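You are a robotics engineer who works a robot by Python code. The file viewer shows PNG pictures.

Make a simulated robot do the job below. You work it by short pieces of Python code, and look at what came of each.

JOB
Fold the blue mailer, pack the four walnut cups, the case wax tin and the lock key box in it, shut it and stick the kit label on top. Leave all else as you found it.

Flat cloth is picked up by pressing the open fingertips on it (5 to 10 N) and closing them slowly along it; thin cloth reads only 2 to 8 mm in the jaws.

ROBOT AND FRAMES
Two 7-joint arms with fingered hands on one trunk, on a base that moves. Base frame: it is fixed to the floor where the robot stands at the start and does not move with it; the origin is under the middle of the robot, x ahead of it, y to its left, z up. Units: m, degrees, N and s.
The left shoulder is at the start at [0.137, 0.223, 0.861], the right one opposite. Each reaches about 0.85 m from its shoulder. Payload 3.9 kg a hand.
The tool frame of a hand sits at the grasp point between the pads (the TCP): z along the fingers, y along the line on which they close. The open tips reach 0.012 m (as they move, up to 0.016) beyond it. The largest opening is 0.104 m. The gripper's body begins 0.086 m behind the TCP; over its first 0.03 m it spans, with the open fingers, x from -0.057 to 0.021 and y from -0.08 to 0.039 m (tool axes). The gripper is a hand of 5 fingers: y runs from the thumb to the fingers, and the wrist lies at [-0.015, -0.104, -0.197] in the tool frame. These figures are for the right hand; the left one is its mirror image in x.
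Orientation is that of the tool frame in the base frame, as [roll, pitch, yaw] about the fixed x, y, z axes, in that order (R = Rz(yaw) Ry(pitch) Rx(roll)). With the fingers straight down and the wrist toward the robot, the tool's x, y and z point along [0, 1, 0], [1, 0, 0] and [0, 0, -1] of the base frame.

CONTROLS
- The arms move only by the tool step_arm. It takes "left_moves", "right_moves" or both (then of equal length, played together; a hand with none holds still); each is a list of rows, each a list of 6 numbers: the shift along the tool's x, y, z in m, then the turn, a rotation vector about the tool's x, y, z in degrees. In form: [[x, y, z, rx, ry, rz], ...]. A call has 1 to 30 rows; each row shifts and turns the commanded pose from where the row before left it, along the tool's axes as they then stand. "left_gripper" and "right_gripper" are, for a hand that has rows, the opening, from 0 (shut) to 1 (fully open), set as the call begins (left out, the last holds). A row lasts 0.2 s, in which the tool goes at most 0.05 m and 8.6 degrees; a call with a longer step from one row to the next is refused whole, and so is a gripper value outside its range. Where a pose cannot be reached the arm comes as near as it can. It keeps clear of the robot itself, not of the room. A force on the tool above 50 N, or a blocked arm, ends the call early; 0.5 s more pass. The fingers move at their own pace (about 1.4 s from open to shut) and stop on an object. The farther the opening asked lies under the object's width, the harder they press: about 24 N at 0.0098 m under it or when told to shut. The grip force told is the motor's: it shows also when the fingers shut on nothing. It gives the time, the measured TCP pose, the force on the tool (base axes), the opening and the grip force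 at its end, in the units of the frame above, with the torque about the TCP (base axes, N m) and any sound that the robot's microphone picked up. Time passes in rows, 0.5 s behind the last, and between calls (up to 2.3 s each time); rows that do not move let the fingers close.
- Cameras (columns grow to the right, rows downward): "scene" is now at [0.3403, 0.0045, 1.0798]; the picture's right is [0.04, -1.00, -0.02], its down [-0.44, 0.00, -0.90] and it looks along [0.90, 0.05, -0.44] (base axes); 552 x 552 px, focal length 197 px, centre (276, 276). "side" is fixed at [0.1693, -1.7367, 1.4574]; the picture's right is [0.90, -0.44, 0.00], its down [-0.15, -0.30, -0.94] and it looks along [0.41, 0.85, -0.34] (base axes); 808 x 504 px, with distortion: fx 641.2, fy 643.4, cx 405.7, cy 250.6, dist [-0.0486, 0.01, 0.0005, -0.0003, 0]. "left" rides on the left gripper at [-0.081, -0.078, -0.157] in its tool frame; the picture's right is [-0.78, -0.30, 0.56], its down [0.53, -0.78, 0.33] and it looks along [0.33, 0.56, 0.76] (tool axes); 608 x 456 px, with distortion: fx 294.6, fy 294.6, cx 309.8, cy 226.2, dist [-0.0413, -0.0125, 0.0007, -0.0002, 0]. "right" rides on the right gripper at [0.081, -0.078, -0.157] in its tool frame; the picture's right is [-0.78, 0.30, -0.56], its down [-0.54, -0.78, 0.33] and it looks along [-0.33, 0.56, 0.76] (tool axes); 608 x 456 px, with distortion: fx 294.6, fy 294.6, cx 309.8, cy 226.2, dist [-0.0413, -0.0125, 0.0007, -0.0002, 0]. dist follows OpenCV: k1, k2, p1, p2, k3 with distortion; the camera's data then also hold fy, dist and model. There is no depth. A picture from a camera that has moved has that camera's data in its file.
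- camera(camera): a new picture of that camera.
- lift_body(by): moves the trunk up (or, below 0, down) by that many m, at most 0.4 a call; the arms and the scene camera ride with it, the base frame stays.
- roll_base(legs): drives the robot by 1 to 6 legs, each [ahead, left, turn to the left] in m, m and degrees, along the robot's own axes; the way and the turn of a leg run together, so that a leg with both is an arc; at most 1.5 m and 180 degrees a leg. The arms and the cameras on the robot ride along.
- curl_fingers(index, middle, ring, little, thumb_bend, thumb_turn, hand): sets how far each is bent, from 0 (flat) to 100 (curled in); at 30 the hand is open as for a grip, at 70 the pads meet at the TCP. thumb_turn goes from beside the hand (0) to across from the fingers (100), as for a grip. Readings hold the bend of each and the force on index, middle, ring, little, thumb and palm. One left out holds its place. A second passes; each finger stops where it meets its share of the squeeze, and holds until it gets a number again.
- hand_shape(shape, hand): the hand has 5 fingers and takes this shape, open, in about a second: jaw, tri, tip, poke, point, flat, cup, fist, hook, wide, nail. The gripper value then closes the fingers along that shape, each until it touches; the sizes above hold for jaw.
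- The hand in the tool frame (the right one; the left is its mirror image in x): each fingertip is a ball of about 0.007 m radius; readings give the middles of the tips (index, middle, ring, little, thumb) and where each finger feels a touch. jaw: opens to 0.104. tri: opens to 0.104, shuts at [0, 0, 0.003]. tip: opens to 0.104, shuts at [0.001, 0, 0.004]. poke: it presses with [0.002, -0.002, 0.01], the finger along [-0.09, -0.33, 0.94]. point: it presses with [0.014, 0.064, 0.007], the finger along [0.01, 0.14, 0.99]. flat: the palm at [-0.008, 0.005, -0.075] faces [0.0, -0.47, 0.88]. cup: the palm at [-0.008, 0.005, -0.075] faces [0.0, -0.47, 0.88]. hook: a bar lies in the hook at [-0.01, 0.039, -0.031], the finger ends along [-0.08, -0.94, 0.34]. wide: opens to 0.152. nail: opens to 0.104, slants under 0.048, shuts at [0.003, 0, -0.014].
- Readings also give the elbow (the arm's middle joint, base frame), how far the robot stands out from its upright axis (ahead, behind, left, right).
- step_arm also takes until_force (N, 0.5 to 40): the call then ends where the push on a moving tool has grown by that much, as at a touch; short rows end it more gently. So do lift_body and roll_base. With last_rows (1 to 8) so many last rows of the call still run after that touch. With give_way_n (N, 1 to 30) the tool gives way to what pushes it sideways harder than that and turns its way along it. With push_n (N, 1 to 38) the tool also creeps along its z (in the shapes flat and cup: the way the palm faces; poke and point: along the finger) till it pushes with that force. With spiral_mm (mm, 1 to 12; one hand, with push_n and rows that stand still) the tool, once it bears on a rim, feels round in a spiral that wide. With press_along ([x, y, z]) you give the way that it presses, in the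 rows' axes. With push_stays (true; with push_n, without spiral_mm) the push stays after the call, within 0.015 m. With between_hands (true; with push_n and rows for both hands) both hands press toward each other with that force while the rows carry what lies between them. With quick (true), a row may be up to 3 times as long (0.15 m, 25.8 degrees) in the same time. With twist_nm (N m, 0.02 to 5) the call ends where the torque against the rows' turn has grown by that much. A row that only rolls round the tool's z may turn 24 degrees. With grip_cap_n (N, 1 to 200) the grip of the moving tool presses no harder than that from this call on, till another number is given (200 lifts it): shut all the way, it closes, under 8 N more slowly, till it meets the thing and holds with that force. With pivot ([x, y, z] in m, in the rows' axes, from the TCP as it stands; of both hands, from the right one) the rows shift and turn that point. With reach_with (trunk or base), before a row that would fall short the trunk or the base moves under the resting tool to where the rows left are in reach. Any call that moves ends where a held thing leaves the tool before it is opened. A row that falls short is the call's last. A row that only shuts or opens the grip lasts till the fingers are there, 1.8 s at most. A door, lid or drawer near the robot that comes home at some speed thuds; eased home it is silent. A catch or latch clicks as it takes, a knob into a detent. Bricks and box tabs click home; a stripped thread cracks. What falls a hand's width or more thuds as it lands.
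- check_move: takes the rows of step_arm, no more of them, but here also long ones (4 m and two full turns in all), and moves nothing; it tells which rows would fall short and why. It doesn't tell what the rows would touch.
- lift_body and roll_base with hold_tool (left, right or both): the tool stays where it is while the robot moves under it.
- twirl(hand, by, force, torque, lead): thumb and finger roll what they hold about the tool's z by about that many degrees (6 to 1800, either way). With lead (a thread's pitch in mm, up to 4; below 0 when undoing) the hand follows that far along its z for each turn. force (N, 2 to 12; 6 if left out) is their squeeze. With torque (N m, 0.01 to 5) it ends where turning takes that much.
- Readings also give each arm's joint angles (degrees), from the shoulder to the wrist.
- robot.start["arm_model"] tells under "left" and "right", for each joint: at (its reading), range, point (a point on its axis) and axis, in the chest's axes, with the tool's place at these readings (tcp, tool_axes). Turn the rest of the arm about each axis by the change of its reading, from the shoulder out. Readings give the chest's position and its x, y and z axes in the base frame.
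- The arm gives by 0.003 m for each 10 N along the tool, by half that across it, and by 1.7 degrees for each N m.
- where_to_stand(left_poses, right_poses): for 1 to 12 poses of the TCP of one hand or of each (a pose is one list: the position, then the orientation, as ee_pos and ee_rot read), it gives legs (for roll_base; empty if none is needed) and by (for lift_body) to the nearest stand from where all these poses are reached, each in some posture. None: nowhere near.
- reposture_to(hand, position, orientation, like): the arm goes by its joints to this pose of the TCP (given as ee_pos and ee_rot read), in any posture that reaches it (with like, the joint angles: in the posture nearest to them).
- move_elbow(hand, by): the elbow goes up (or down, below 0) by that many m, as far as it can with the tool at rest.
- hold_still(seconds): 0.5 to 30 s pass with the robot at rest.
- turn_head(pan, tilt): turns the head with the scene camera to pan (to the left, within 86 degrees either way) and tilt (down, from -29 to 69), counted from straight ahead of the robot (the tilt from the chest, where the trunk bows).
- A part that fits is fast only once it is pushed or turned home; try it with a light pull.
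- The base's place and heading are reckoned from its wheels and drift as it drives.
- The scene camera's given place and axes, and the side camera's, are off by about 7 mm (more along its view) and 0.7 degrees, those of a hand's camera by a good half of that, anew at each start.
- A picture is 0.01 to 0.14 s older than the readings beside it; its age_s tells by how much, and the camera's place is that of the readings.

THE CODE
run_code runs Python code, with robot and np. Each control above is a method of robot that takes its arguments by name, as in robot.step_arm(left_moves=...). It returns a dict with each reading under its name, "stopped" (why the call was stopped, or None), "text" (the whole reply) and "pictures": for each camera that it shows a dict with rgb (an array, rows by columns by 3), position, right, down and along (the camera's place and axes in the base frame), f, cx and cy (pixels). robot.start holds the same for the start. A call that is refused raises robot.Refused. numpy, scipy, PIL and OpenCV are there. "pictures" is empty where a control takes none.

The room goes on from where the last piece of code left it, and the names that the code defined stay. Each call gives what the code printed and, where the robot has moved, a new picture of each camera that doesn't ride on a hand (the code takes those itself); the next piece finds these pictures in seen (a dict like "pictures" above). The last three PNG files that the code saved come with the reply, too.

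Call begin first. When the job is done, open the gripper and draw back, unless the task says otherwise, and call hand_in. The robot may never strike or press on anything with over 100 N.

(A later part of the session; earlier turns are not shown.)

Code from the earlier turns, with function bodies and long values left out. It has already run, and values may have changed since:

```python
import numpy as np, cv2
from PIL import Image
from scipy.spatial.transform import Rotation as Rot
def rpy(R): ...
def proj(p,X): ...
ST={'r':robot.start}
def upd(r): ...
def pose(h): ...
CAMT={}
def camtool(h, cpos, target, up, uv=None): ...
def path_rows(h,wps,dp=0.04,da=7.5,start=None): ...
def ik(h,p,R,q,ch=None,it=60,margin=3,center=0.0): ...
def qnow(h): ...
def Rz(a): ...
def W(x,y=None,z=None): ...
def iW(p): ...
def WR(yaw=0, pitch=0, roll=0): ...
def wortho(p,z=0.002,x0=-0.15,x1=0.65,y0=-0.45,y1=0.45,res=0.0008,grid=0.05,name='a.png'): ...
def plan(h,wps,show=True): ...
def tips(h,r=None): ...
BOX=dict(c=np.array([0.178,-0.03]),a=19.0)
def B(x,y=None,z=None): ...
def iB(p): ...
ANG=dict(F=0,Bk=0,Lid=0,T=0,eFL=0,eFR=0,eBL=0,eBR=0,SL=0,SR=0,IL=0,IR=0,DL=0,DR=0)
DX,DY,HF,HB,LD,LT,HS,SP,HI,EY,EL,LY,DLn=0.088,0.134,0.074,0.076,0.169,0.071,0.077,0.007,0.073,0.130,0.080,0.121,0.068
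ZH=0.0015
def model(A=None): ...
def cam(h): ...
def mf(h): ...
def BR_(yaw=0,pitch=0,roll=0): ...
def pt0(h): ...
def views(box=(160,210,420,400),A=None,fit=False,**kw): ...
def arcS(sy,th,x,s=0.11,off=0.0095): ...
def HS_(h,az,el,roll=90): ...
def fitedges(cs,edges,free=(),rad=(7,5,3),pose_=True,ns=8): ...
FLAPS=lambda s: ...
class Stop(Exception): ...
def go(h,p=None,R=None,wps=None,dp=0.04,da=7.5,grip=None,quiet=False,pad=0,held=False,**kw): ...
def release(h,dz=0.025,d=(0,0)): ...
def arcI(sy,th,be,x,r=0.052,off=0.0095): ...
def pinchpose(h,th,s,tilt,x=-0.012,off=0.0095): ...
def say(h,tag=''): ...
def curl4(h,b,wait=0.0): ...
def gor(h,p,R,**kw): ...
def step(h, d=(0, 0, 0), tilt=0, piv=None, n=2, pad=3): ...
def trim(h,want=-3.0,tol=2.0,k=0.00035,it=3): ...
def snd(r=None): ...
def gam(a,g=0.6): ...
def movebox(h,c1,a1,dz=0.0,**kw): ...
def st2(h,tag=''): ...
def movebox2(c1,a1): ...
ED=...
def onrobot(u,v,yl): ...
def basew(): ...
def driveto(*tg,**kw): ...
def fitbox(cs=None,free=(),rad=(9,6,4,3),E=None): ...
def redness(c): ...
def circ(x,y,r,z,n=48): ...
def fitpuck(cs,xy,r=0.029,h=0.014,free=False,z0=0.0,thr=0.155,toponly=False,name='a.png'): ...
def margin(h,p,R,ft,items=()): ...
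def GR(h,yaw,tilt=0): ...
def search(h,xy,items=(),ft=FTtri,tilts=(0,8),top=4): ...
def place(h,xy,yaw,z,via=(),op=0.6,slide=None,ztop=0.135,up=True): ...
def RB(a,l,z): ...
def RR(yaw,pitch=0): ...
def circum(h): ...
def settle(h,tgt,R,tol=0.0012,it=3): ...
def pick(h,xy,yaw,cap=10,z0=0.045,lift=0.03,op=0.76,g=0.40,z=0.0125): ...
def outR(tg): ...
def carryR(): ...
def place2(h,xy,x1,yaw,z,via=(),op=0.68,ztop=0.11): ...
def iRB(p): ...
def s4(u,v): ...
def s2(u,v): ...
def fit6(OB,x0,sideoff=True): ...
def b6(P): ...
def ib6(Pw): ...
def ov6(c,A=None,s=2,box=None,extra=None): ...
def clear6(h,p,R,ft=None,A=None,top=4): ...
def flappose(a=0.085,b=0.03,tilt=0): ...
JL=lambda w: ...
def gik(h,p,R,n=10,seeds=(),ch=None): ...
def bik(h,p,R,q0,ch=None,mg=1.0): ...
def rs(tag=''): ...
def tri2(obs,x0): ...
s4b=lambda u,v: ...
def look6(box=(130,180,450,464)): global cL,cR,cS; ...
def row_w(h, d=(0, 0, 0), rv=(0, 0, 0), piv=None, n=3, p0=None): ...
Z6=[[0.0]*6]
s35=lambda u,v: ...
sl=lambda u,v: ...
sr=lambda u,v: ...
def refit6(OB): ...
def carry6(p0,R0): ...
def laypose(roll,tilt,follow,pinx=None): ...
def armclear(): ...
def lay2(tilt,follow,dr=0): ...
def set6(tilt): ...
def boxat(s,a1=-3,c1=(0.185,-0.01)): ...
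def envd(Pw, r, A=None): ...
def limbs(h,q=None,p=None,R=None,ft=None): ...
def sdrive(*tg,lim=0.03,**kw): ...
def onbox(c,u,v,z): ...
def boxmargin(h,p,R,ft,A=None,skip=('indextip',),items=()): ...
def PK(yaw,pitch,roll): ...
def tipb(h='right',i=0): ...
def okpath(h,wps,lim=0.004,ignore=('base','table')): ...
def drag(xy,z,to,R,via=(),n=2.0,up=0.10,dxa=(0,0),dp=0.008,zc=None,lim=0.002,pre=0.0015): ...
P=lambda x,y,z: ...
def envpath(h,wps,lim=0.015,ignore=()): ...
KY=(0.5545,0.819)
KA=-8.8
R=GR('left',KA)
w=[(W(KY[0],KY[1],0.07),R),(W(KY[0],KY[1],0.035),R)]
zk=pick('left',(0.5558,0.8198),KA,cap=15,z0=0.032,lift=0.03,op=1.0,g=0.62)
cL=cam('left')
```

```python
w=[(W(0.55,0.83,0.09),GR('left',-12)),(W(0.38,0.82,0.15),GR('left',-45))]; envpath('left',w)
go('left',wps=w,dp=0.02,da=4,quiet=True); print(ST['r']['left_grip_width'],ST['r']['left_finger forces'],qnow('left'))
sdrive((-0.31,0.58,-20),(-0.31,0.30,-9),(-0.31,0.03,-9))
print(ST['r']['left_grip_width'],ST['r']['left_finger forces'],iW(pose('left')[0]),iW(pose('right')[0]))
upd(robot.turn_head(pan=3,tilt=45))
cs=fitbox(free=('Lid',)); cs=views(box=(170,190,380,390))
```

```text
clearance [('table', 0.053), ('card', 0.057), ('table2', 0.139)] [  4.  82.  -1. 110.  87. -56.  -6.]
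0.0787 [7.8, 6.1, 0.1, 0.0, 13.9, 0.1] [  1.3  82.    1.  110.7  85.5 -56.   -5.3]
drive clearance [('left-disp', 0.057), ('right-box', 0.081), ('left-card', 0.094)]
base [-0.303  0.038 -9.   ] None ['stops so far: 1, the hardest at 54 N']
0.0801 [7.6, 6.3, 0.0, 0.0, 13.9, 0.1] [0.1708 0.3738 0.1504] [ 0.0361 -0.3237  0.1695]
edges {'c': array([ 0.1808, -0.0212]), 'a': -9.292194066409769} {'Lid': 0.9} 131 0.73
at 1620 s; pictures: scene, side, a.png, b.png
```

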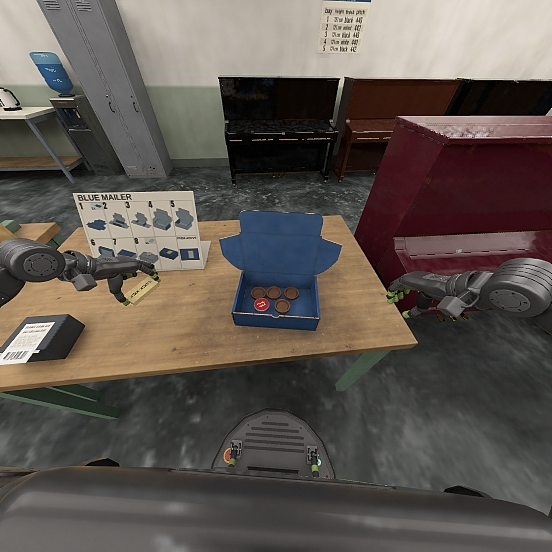

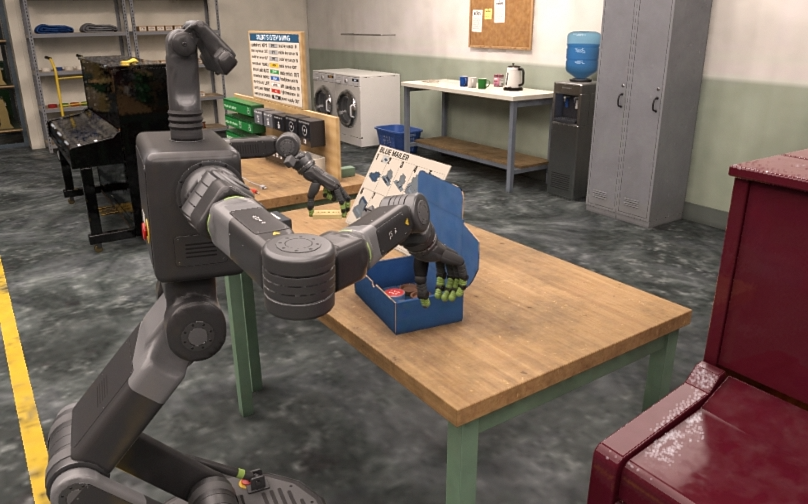

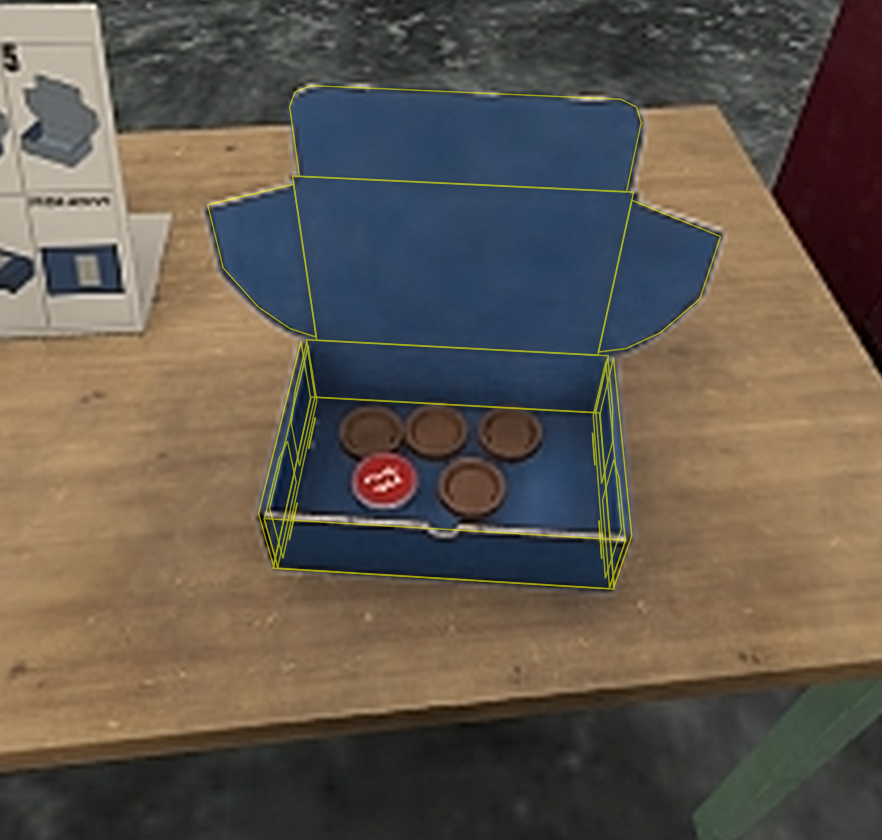

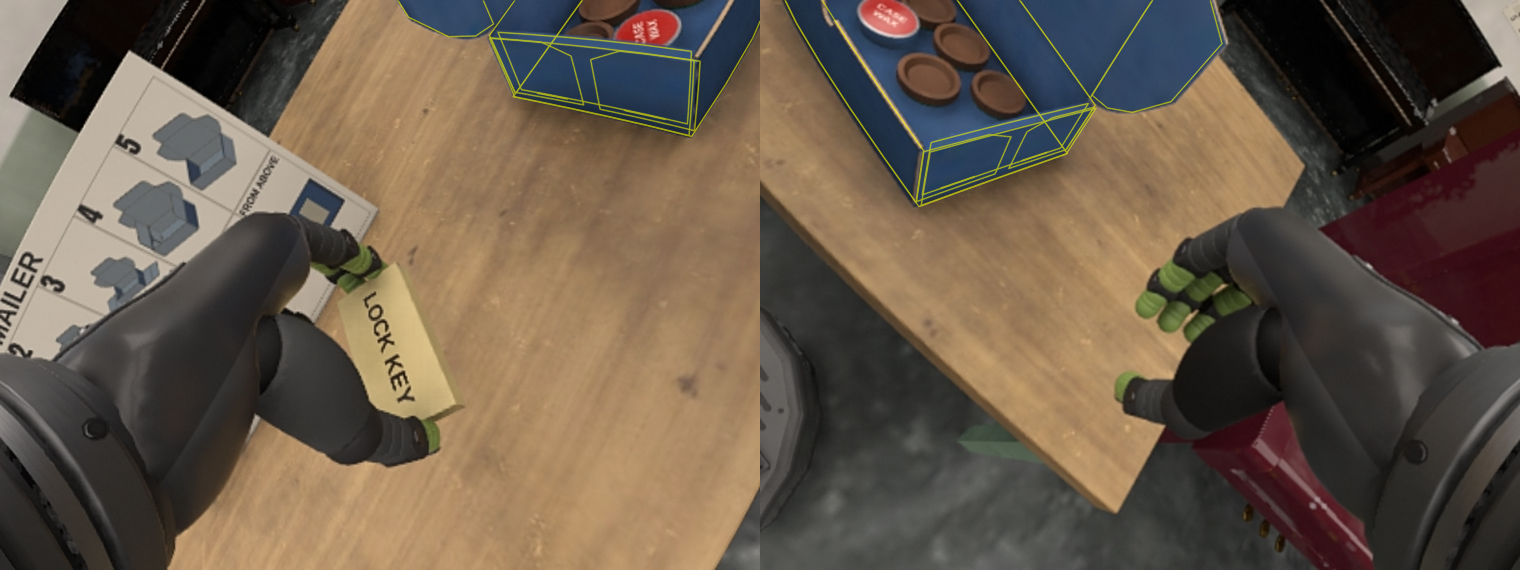

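```python
cC=cs[0]; print([onbox(cC,170+u/4.2-0.5,190+v/4.2-0.5,z).tolist() for u,v,z in ((371,431,0.016),(436,430,0.016),(510,432,0.016),(472,485,0.016),(384,480,0.021))])
upd(robot.move_elbow(hand='left',by=-0.06)); print(qnow('left'))
R=GR('left',BOX['a']-72); KP=(0.013,-0.030); zt=zk+0.016
w=[(B(-0.04,0.20,0.14),GR('left',-55)),(B(-0.015,0.02,0.125),R),(B(KP[0],KP[1],0.10),R),(B(KP[0],KP[1],zt+0.015),R)]
plan('left',w); envpath('left',w,lim=0.008,ignore=('table',)); okpath('left',w+[(B(KP[0],KP[1],zt),R)],lim=0.006)
go('left',wps=w,dp=0.02,da=4,quiet=True,pad=3); print(iB(pose('left')[0]).round(4),ST['r']['left_grip_width'],ST['r']['left_finger forces'],mf('left'))
r=gor('left',B(KP[0],KP[1],zt-0.004),R,dp=0.003,until_force=1.5,quiet=True); print(iB(pose('left')[0]).round(4),r['stopped'],mf('left'))
cs=views(box=(170,190,380,390))
```

```text
[[0.0415, 0.0715], [0.0466, 0.0146], [0.049, -0.0505], [-0.0089, -0.0193], [-0.0123, 0.0538]]
[  4.6  70.3   7.1 110.8  78.5 -68.5  -7.3]
 q [ 39.  49. -28. 113.  68. -79.  -6.] err 0.000 elbow [-0.07   0.472  0.214] wrist [0.126 0.277 0.337]
 q [ 53.  23. -44.  96.  67. -82. -21.] err 0.000 elbow [0.009 0.333 0.199] wrist [0.168 0.106 0.322]
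 q [ 55.  15. -48.  84.  63. -77. -23.] err 0.000 elbow [0.018 0.284 0.199] wrist [0.188 0.053 0.297]
 q [ 51.  14. -49.  80.  61. -71. -28.] err 0.000 elbow [0.003 0.284 0.178] wrist [0.188 0.053 0.24 ]
clearance [('box', 0.017), ('disp', 0.142), ('card', 0.213)] [ 50.  14. -49.  80.  60. -72. -28.]
[ 0.0147 -0.0305  0.0425] 0.0793 [7.8, 5.7, 0.1, 0.0, 13.5, 0.0] [ 0.01 -0.1  -0.08]
[ 0.0121 -0.0307  0.0282] stopped in row 7 (left hand): the force on the tool changed by as much as was asked; the commanded pose now lies on the row's line, as far along as the tool got [-0.38  0.16  0.1 ]
at 1630 s; pictures: scene, side, a.png, b.png
```

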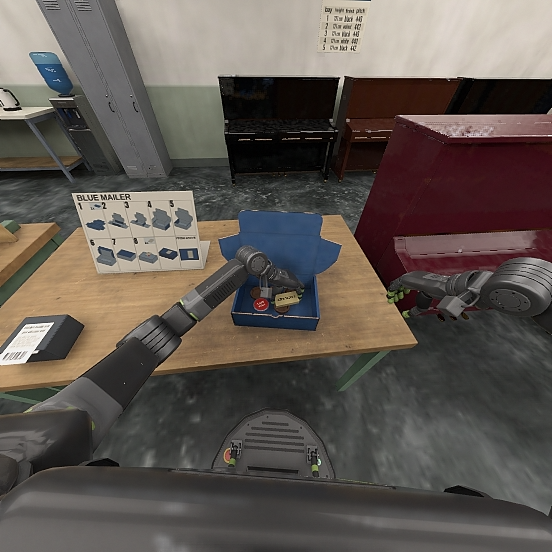

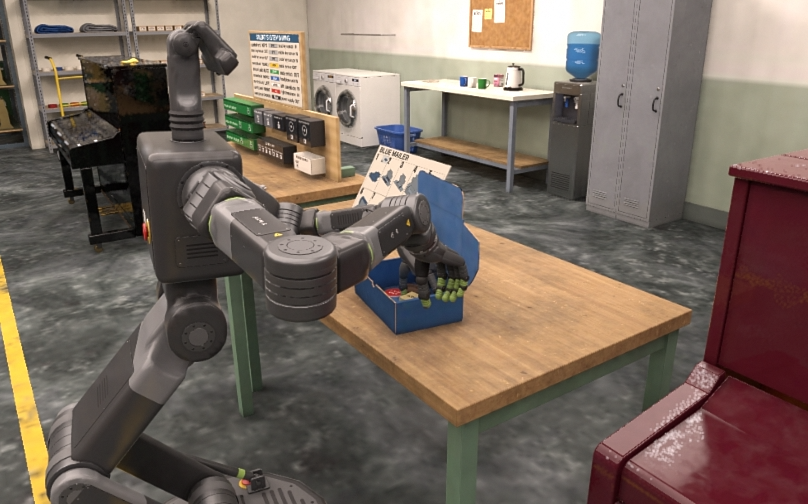

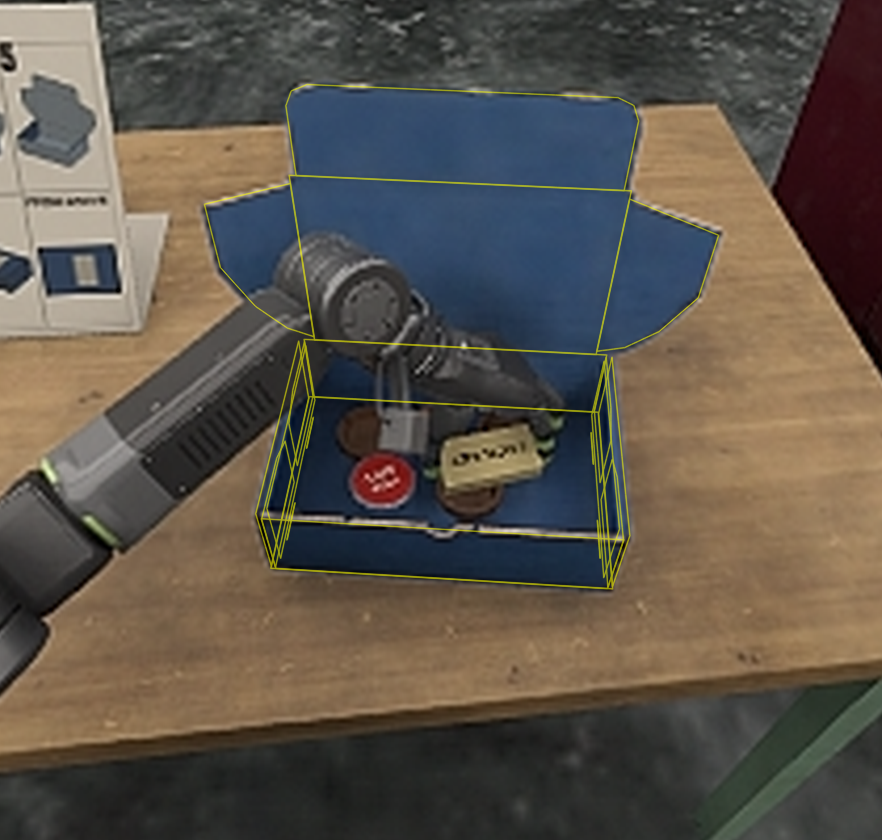

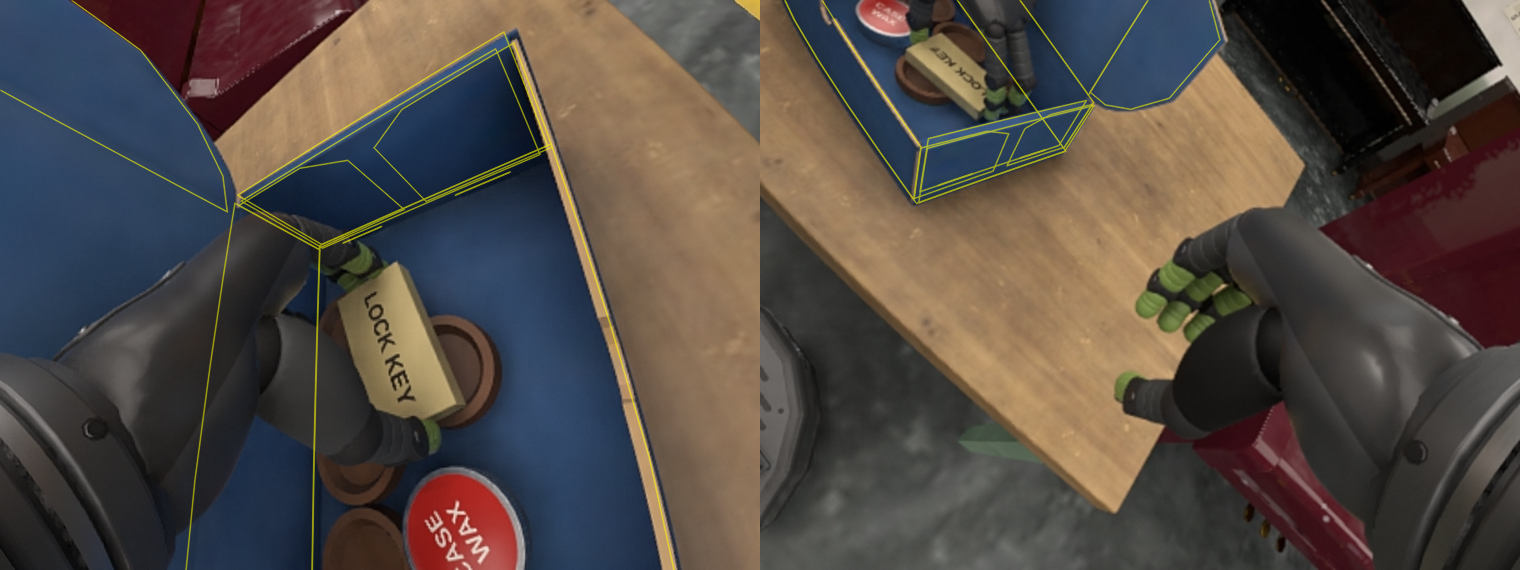

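```python
r=upd(robot.step_arm(left_moves=Z6*5,left_gripper=0.92)); print(r['left_grip_width'],r['left_finger forces'],snd()[:-1])
p,R=pose('left'); gor('left',p+[0,0,0.03],R,dp=0.008,quiet=True); print(snd()[:-1])
w=[(B(-0.005,-0.02,0.12),R),(B(-0.05,0.10,0.15),GR('left',-60))]; okpath('left',w,lim=0.006); go('left',wps=w,dp=0.025,quiet=True,pad=2)
cs=fitbox(free=('Lid','T','DL','DR')); cs=views(box=(170,190,380,390)); Image.fromarray(cs[1]['rgb']).resize((1216,912),Image.LANCZOS).save('c.png')
```

```text
0.095 [0.1, 0.0, 0.0, 0.0, 0.1, 0.0] []
[]
edges {'c': array([ 0.1792, -0.0227]), 'a': -9.542335228036478} {'Lid': 1.5, 'T': -6.0, 'DL': 2.0, 'DR': -0.5} 140 0.67
at 1636 s; pictures: scene, side, a.png, b.png, c.png
```

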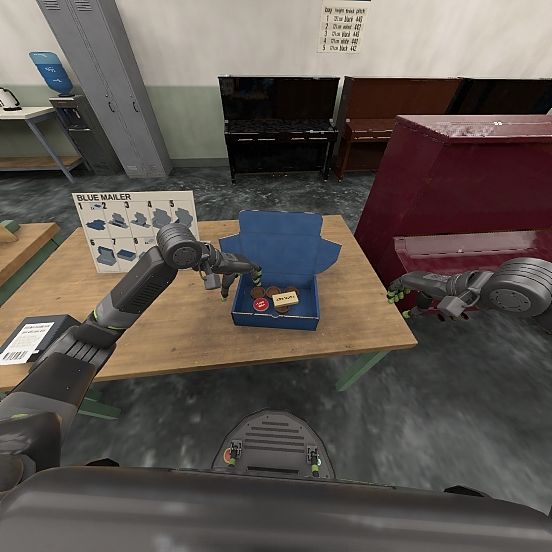

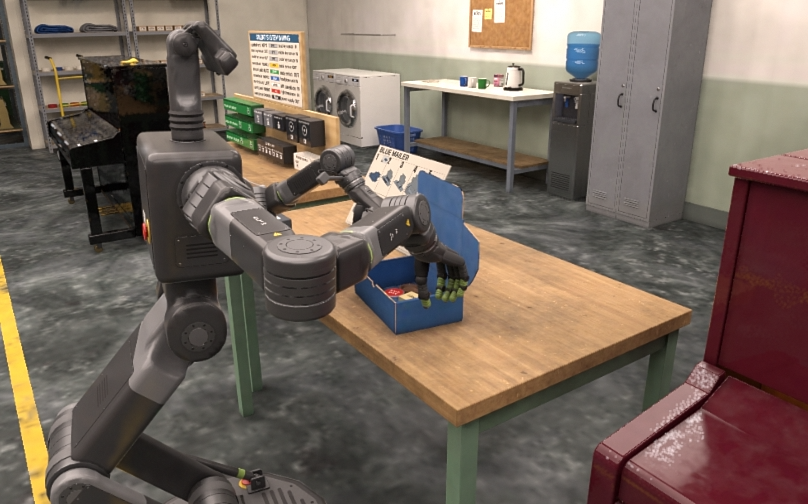

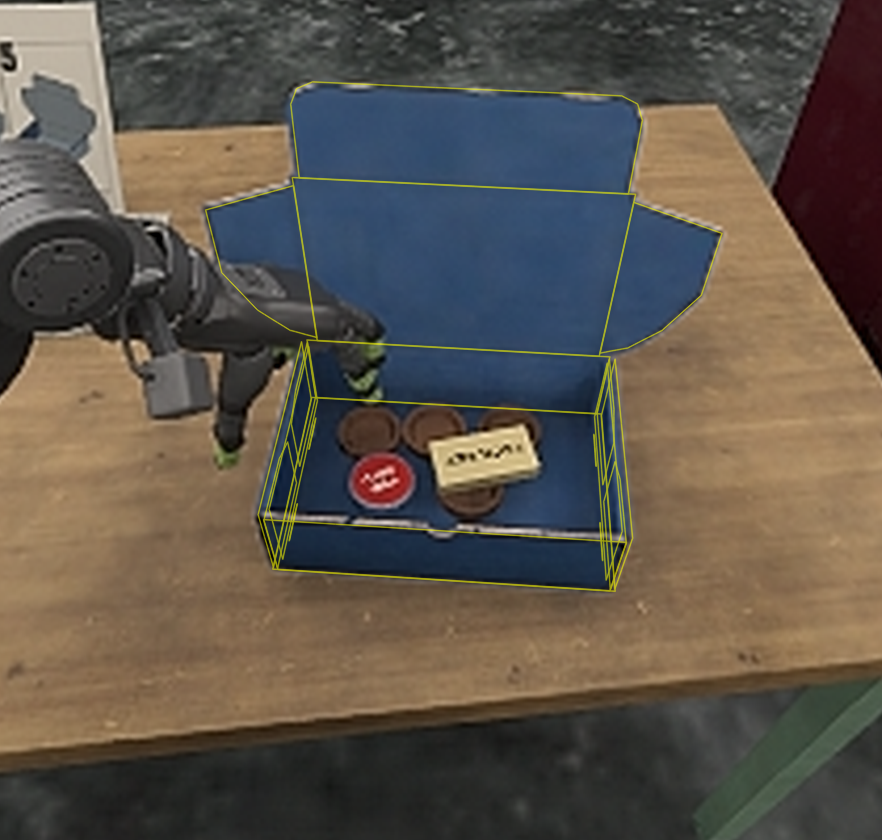

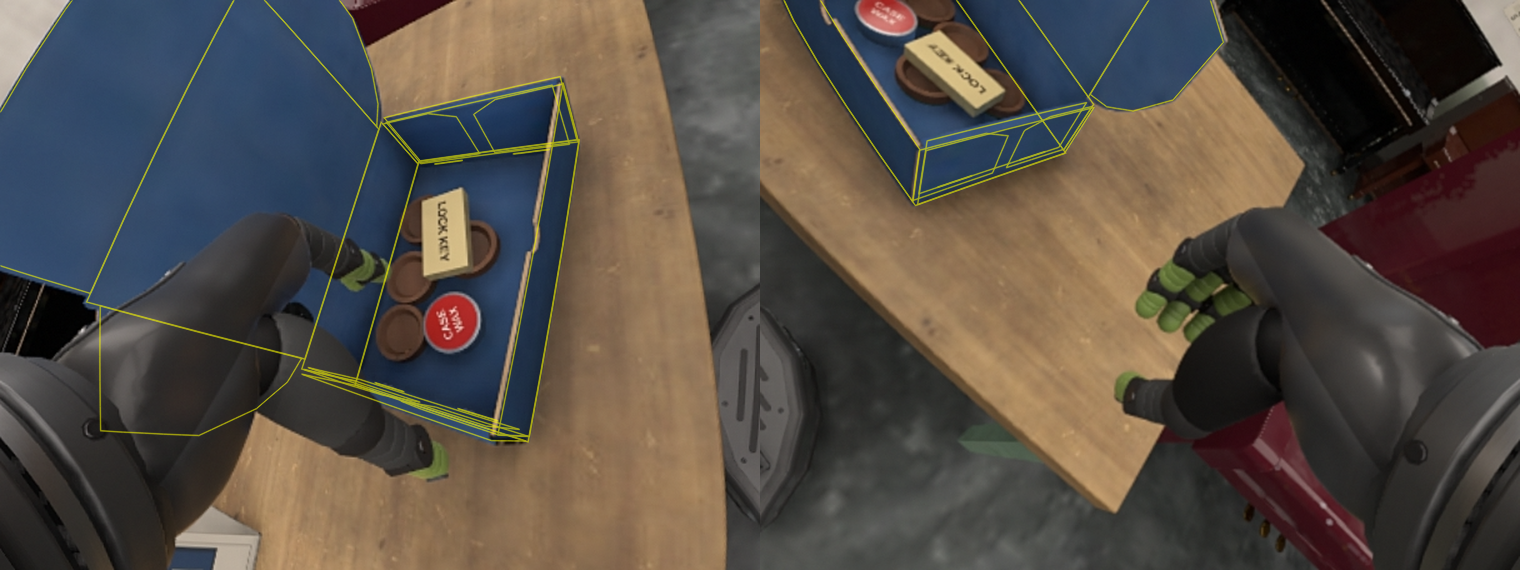

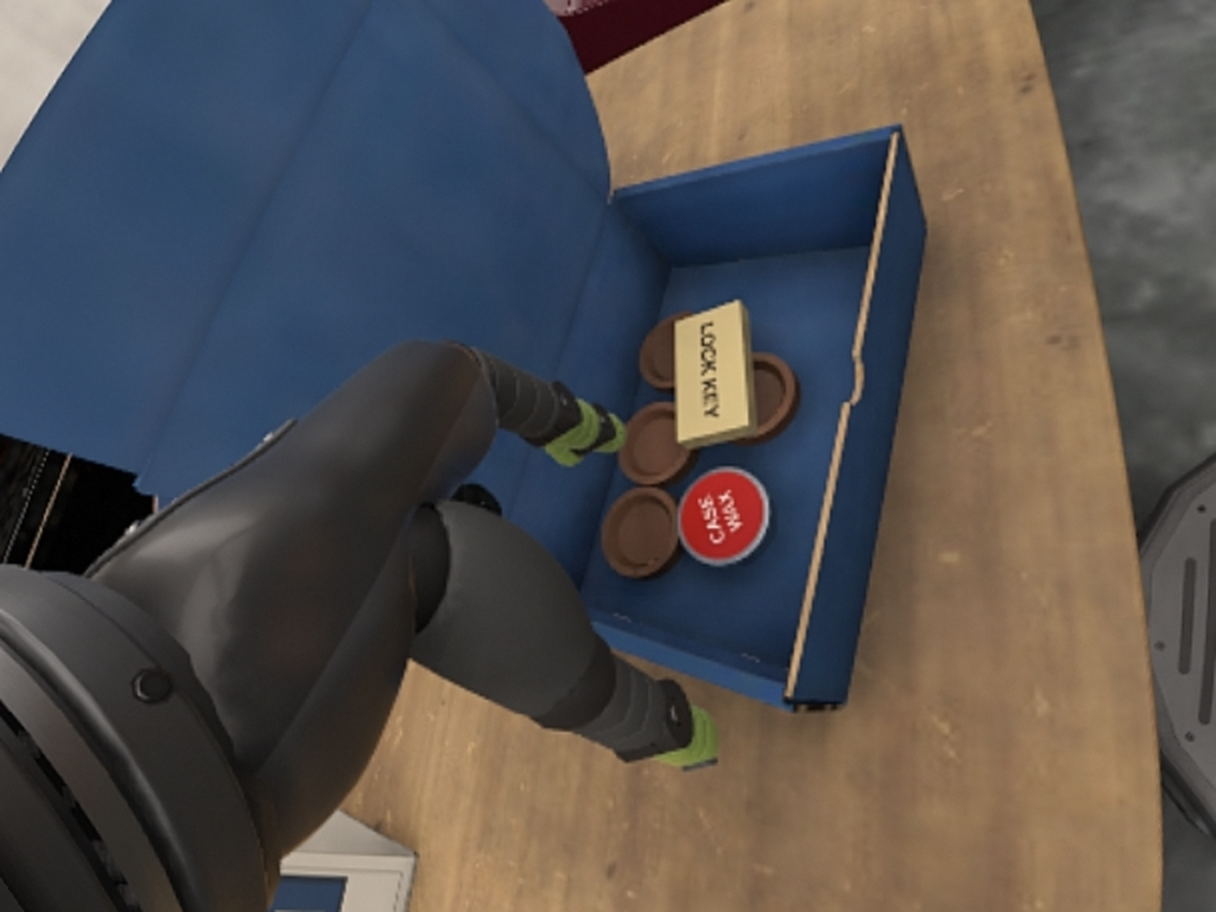

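```python
ANG['T']=0; ANG['Lid']=1.0; ANG['DL']=0; ANG['DR']=0
HX,HZ=model()['Lid'][0][[0,2]]; print(HX,HZ,ZH,HB,HF,HS)
def tuckpose(L,T,pitch,s=0.05,y=-0.02):
    a=np.radians(L); b=np.radians(L+T); P=np.array([HX+LD*np.cos(a)+s*np.cos(b),y,HZ+LD*np.sin(a)+s*np.sin(b)])
    R=BR_(0,pitch); return B(*P)-R@np.array([0,0,0.003]),R
SEQ=[(90,0,18),(97,2,25),(103,5,33),(102,15,38),(100,30,45),(99,45,53),(98,60,62),(98,75,71),(98,88,79),(98,100,86)]
p0,R0=tuckpose(*SEQ[0])
w=[(RB(0.42,-0.26,0.25),RR(15,15)),(B(-0.03,-0.10,0.35),BR_(5,18)),(p0+[0,0,0.05],R0)]+[tuckpose(*s_) for s_ in SEQ]
plan('right',w); print(robot.check_move(right_moves=path_rows('right',w,0.15,25))['text'].split('\n')[0])
for s_ in SEQ[::3]: print(s_,boxmargin('right',*tuckpose(*s_),JL(0.003)*[-1,1,1],A=dict(Lid=s_[0]-ANG['Bk'],T=s_[1]),skip=('indextip','middletip','ringtip','littletip','thumbtip')))
pl,Rl=camtool('left',B(-0.03,0.42,0.27),B(0.05,0.1,0.2),(0,0,1),uv=(440,200)); print(iB(pl),rpy(Rl)); plan('left',[(pl,Rl)])
pl,Rl=B(0.02,0.33,0.17),BR_(-60,25); plan('left',[(pl,Rl)])
cam_=dict(cs[1]); Rc=Rl@CAMT['left'][1]; cam_.update(position=pl+Rl@CAMT['left'][0],right=Rc[:,0],down=Rc[:,1],along=Rc[:,2]); print(iB(cam_['position']),proj(cam_,B(np.array([[0.088,0.12,0.076],[0.088,0.12,0.245],[0.088,0.12,0.316],[0.0,0.12,0.22]]))).round())
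```

```text
0.08932638288923354 0.07748842483188574 0.0015 0.076 0.074 0.077
 q [ 60.  79. -48. 135.  59. -61.  44.] err 0.000 elbow [-0.304 -0.509  0.353] wrist [-0.079 -0.315  0.413]
 q [  85.   31.  -56.  125.   45. -107.   67.] err 0.000 elbow [-0.063 -0.381  0.358] wrist [-0.028 -0.119  0.505]
 q [ 90.  14. -64.  93.  34. -96.  63.] err 0.000 elbow [-0.014 -0.293  0.375] wrist [ 0.102 -0.045  0.504]
 q [ 84.  15. -67.  96.  30. -93.  66.] err 0.000 elbow [-0.019 -0.301  0.346] wrist [ 0.102 -0.045  0.454]
 q [ 83.  18. -70. 106.  23. -96.  72.] err 0.000 elbow [-0.026 -0.313  0.335] wrist [ 0.057 -0.038  0.432]
 q [ 81.  19. -75. 115.  13. -99.  77.] err 0.000 elbow [-0.031 -0.32   0.324] wrist [ 0.015 -0.031  0.401]
 q [ 80.  20. -78. 118.   6. -99.  80.] err 0.000 elbow [-0.034 -0.323  0.318] wrist [ 0.002 -0.028  0.381]
 q [ 79.  20. -83. 120.  -4. -99.  83.] err 0.000 elbow [-0.037 -0.326  0.31 ] wrist [-0.012 -0.026  0.35 ]
 q [  77.   21.  -89.  121.  -16. -100.   86.] err 0.000 elbow [-0.041 -0.326  0.298] wrist [-0.024 -0.024  0.311]
 q [  75.   20.  -96.  119.  -29. -101.   91.] err 0.000 elbow [-0.044 -0.325  0.285] wrist [-0.03  -0.023  0.265]
 q [  72.   20. -102.  115.  -42. -102.   95.] err 0.000 elbow [-0.047 -0.321  0.271] wrist [-0.031 -0.023  0.217]
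 q [  71.   19. -107.  109.  -52. -103.  100.] err 0.000 elbow [-0.049 -0.314  0.259] wrist [-0.024 -0.024  0.175]
 q [  69.   17. -110.  103.  -60. -105.  104.] err 0.000 elbow [-0.05  -0.306  0.249] wrist [-0.013 -0.026  0.139]
every row is in reach
(90, 0, 18) (np.float64(-0.0006995696628478748), 'T-ring')
(102, 15, 38) (np.float64(0.0016580386531461744), 'T-ring')
(98, 60, 62) (np.float64(0.006595689922127251), 'T-thumb')
(98, 100, 86) (np.float64(0.0009473564418678942), 'T-thumb')
[0.0819 0.2868 0.184 ] [132.84    31.6195  24.0738]
 q [ 52.  34.  -9.  42. 113. -88. -54.] err 0.000 elbow [-0.005  0.402  0.222] wrist [0.291 0.466 0.225]
 q [ 35.  51.  -9.  79. 104. -77. -60.] err 0.000 elbow [-0.085  0.486  0.218] wrist [0.205 0.471 0.305]
[-0.1205  0.4069  0.2795] [[375. 189.]
 [293.  83.]
 [247.  25.]
 [372.  57.]]
at 1636 s; pictures: scene, side
```

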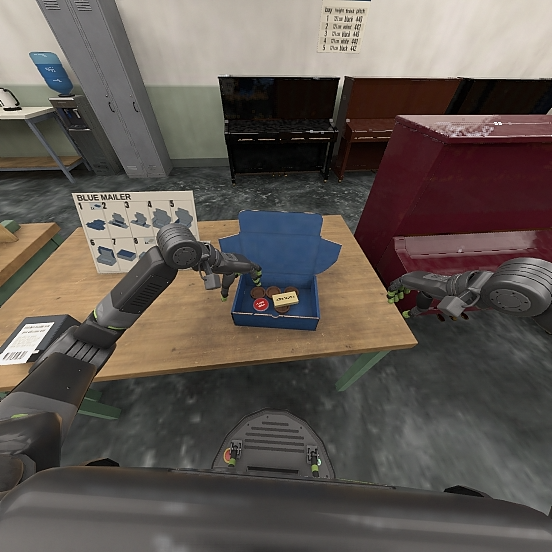

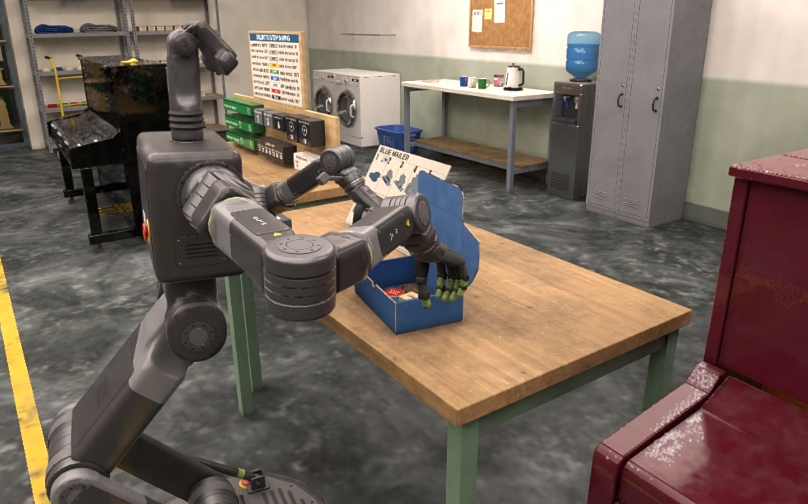

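```python
w=[(B(-0.03,0.26,0.18),BR_(-55,15)),(B(0.02,0.33,0.20),BR_(-60,25))]; envpath('left',w); go('left',wps=w,quiet=True)
p0,R0=tuckpose(*SEQ[0])
w=[(RB(0.45,-0.24,0.26),RR(15,18)),(B(0.0,-0.08,0.355),BR_(5,22)),(p0+[0,0,0.05],R0)]; envpath('right',w,lim=0.01)
go('right',wps=w,dp=0.03,grip=0.4,quiet=True,pad=2,grip_cap_n=200); print(qnow('right'))
ED2=ED+[('Lid',0,1),('Lid',2,3)]
cs=fitbox(free=('Lid','T','DL','DR')); cs=views(box=(170,170,380,370))
```

```text
clearance [('box', 0.073), ('table', 0.134), ('disp', 0.142)] [ 38.  51.  -8.  80. 104. -80. -56.]
clearance [('box', 0.024), ('table', 0.174), ('piano', 0.205)] [ 89.  13. -63.  93.  33. -96.  62.]
[ 89.3  13.8 -62.7  93.9  34.  -97.1  62.5]
edges {'c': array([ 0.1805, -0.0218]), 'a': -9.56434568746908} {'Lid': 1.7, 'T': -2.6, 'DL': -0.7, 'DR': -0.4} 209 0.6
at 1643 s; pictures: scene, side, a.png, b.png
```

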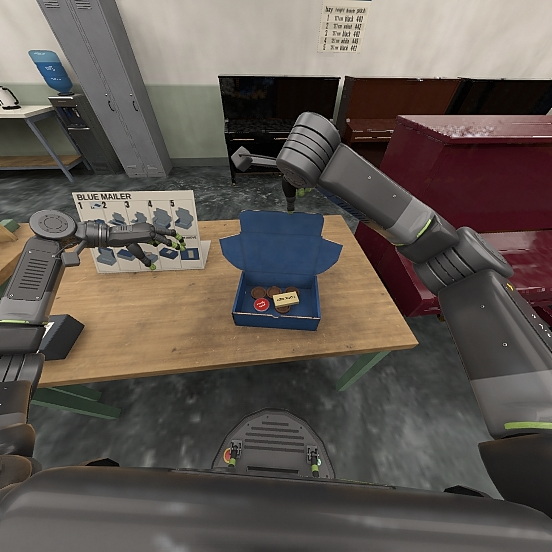

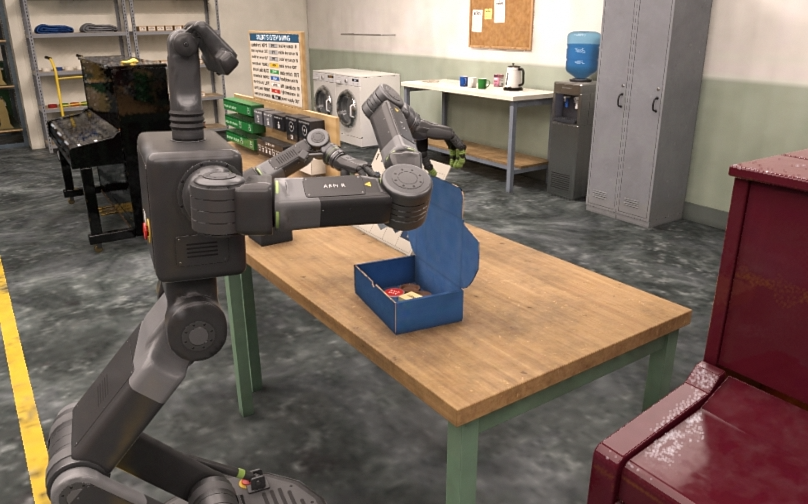

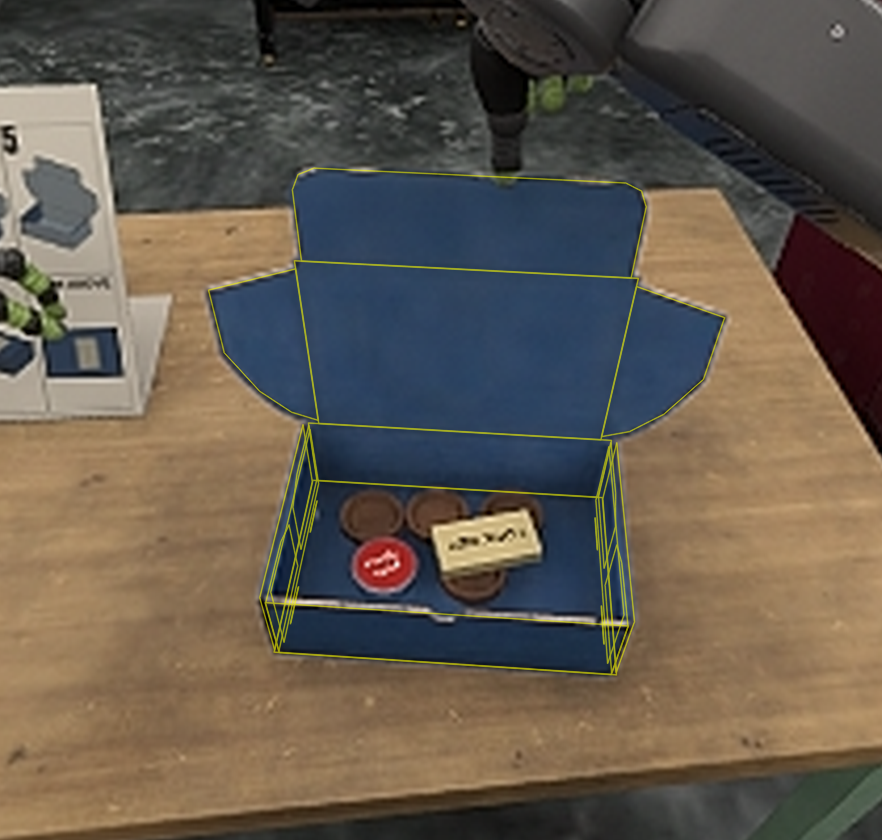

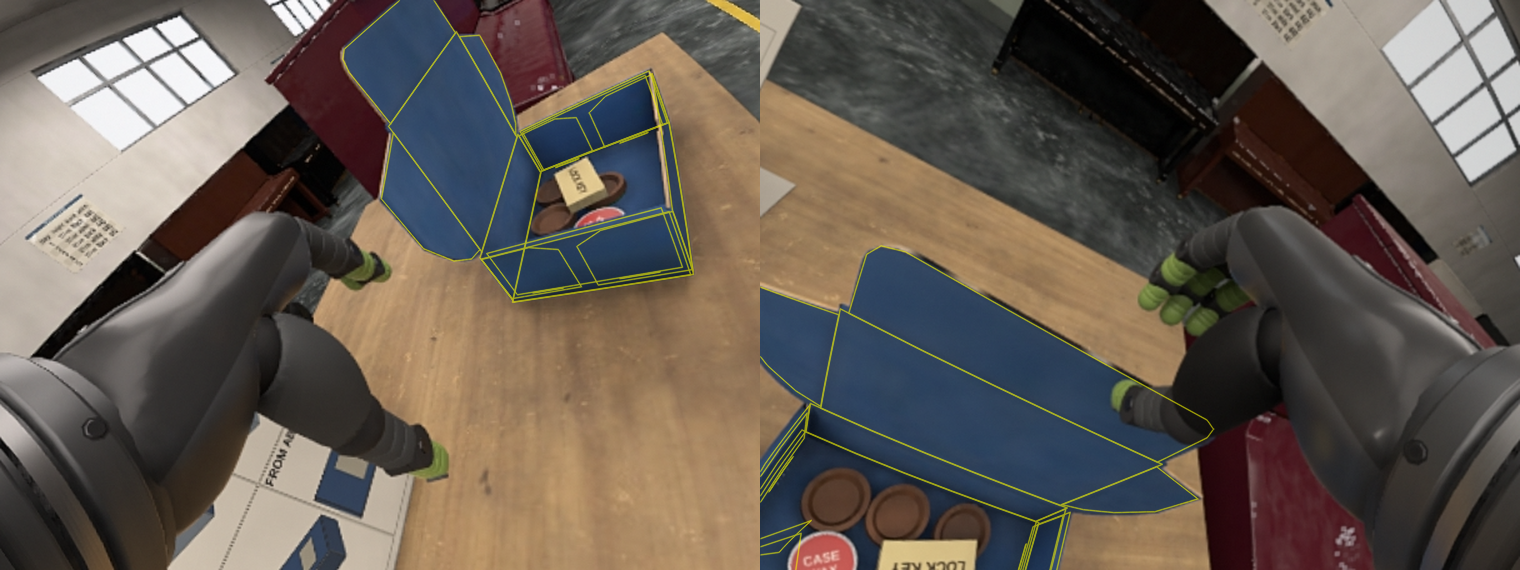

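```python
def mfb(h): return (mf(h)@Rz(BOX['a'])).round(2)
def fs(h,tag=''): r=ST['r']; print(tag,iB(pose(h)[0]).round(4),mfb(h),r[h+'_finger forces'],[x for x in snd() if 'stops so far' not in x])
p0,R0=tuckpose(90.5,-2,18)
r=go('right',p0,R0,dp=0.008,until_force=2,quiet=True); fs('right','down'); assert not r['stopped']
upd(robot.step_arm(right_moves=Z6*6,right_gripper=0.0)); fs('right','pinch')
for s_ in SEQ[1:5]:
    r=gor('right',*tuckpose(*s_),dp=0.005,da=2.5,quiet=True,pad=2); fs('right',str(s_))
    if np.linalg.norm(mf('right'))>18: break
ANG.update(Lid=s_[0]-ANG['Bk'],T=s_[1])
cs=fitbox(free=('Lid','T')); cs=views(box=(170,170,380,370))
```

```text
down [ 0.0884 -0.0195  0.2981] [ 1.29  0.42 -0.1 ] [0.1, 0.1, 0.0, 0.0, 0.1, 0.1] []
pinch [ 0.0884 -0.0197  0.298 ] [-0.13  0.09  0.17] [12.4, 4.9, 2.4, 1.9, 22.0, 0.0] []
(97, 2, 25) [ 0.059  -0.0185  0.298 ] [ 0.13 -0.45  0.29] [13.4, 5.1, 1.6, 1.2, 21.2, 0.1] []
(103, 5, 33) [ 0.0344 -0.0209  0.2925] [ 0.42 -0.6   0.47] [13.8, 5.1, 0.8, 1.8, 21.1, 0.0] []
(102, 15, 38) [ 0.0281 -0.0191  0.2928] [-0.51  0.4   2.79] [14.4, 5.1, 0.9, 2.2, 22.2, 0.0] []
(100, 30, 45) [ 0.0252 -0.0185  0.2882] [-2.73  1.46 10.35] [15.8, 5.7, 1.7, 2.9, 23.4, 0.0] []
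edges {'c': array([ 0.1869, -0.0214]), 'a': -16.031865283652518} {'Lid': 15.9, 'T': 16.7} 149 0.8
at 1653 s; pictures: scene, side, a.png, b.png
```

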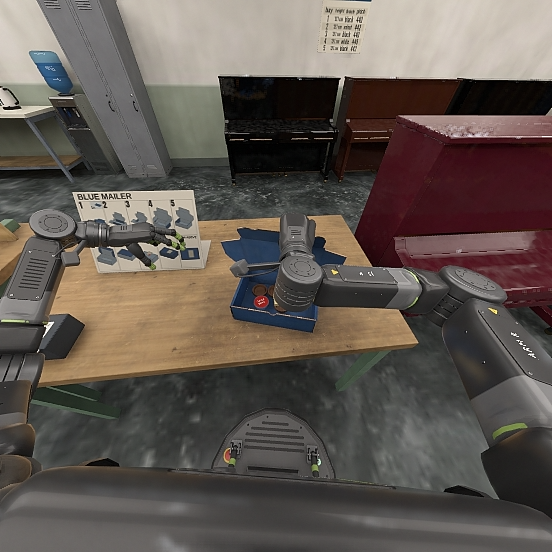

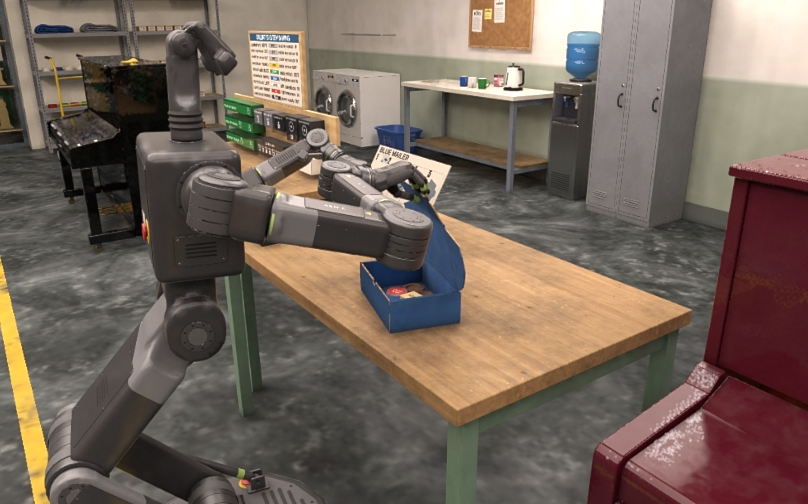

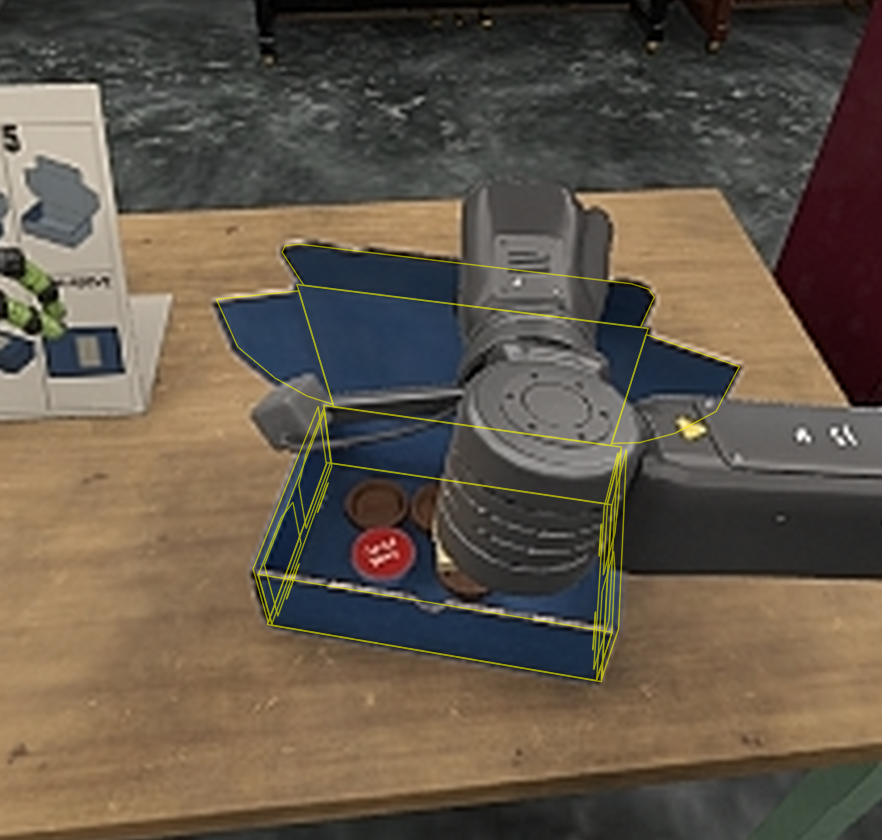

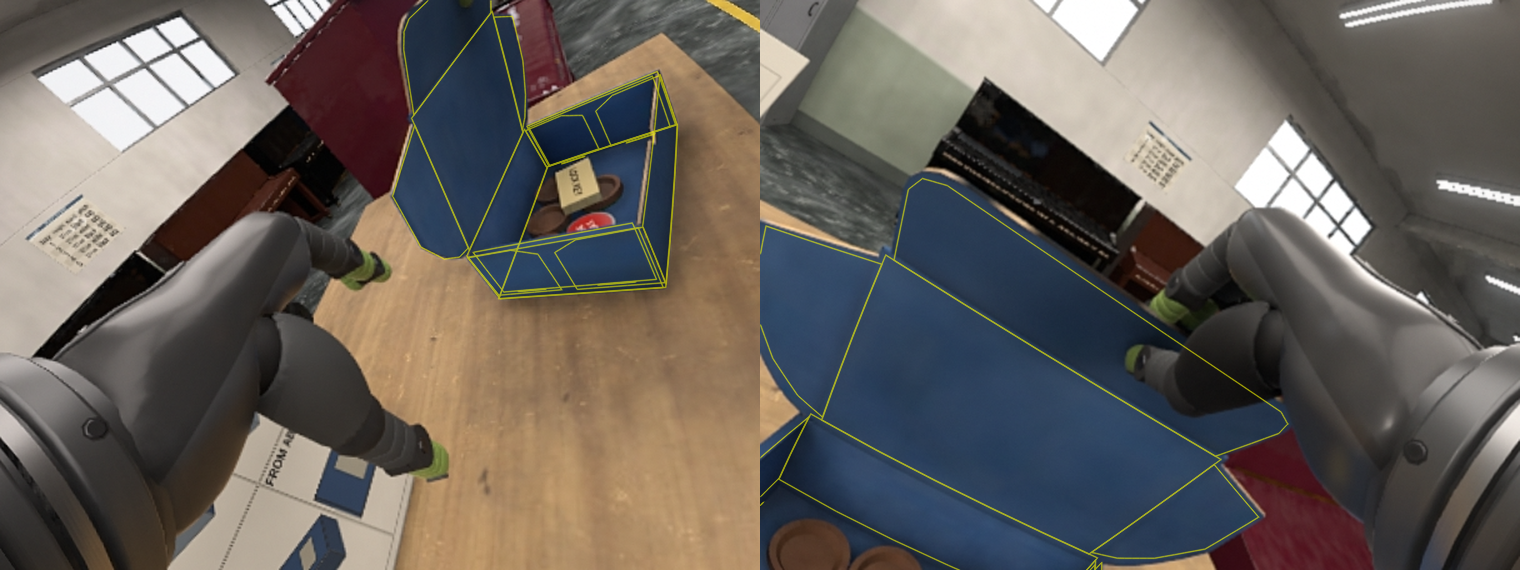

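```python
def pinrel():
    p,R=pose('right'); P=iB(p+R@np.array([0,0,0.003])); a=np.radians(ANG['Bk']+ANG['Lid']); b=a+np.radians(ANG['T']); C=np.array([HX+LD*np.cos(a),HZ+LD*np.sin(a)]); d=P[[0,2]]-C
    return round(P[1],4),round(d@[np.cos(b),np.sin(b)],4),round(d@[-np.sin(b),np.cos(b)],4)
print(pinrel()); yy=pinrel()[0]
def tuckpose(L,T,pitch,s=0.05,y=-0.02,tw=0):
    a=np.radians(L); b=np.radians(L+T); P=np.array([HX+LD*np.cos(a)+s*np.cos(b),y,HZ+LD*np.sin(a)+s*np.sin(b)])
    R=BR_(0,pitch)@Rz(tw); return B(*P)-R@np.array([0,0,0.003]),R
for s_ in ((103,35,49,0.047,yy,-5),(101,47,55,0.047,yy,-4),(100,60,62,0.047,yy,-3)):
    r=gor('right',*tuckpose(*s_),dp=0.004,da=2,quiet=True,pad=2); fs('right',str(s_[:3]))
    if np.linalg.norm(mf('right'))>20: break
ANG.update(Lid=s_[0]-ANG['Bk'],T=s_[1])
cs=fitbox(free=('Lid','T')); cs=views(box=(170,170,380,370)); print(pinrel())
```

```text
(np.float64(-0.0174), np.float64(0.0504), np.float64(-0.0044))
(103, 35, 49) [ 0.0113 -0.0192  0.2788] [-4.97  1.03 16.24] [17.0, 8.9, 3.1, 1.8, 23.1, 0.1] []
(101, 47, 55) [ 0.0176 -0.0178  0.2677] [-3.18 -0.73 12.08] [21.2, 8.9, 1.9, 0.1, 22.0, 0.0] []
(100, 60, 62) [ 0.013  -0.019   0.2619] [-2.48 -3.39 11.16] [21.2, 9.2, 1.6, 0.0, 22.0, 0.1] []
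edges {'c': array([ 0.1873, -0.0216]), 'a': -16.231567388584956} {'Lid': 11.5, 'T': 62.6} 142 0.85
(np.float64(-0.0189), np.float64(0.0463), np.float64(-0.0035))
at 1657 s; pictures: scene, side, a.png, b.png
```

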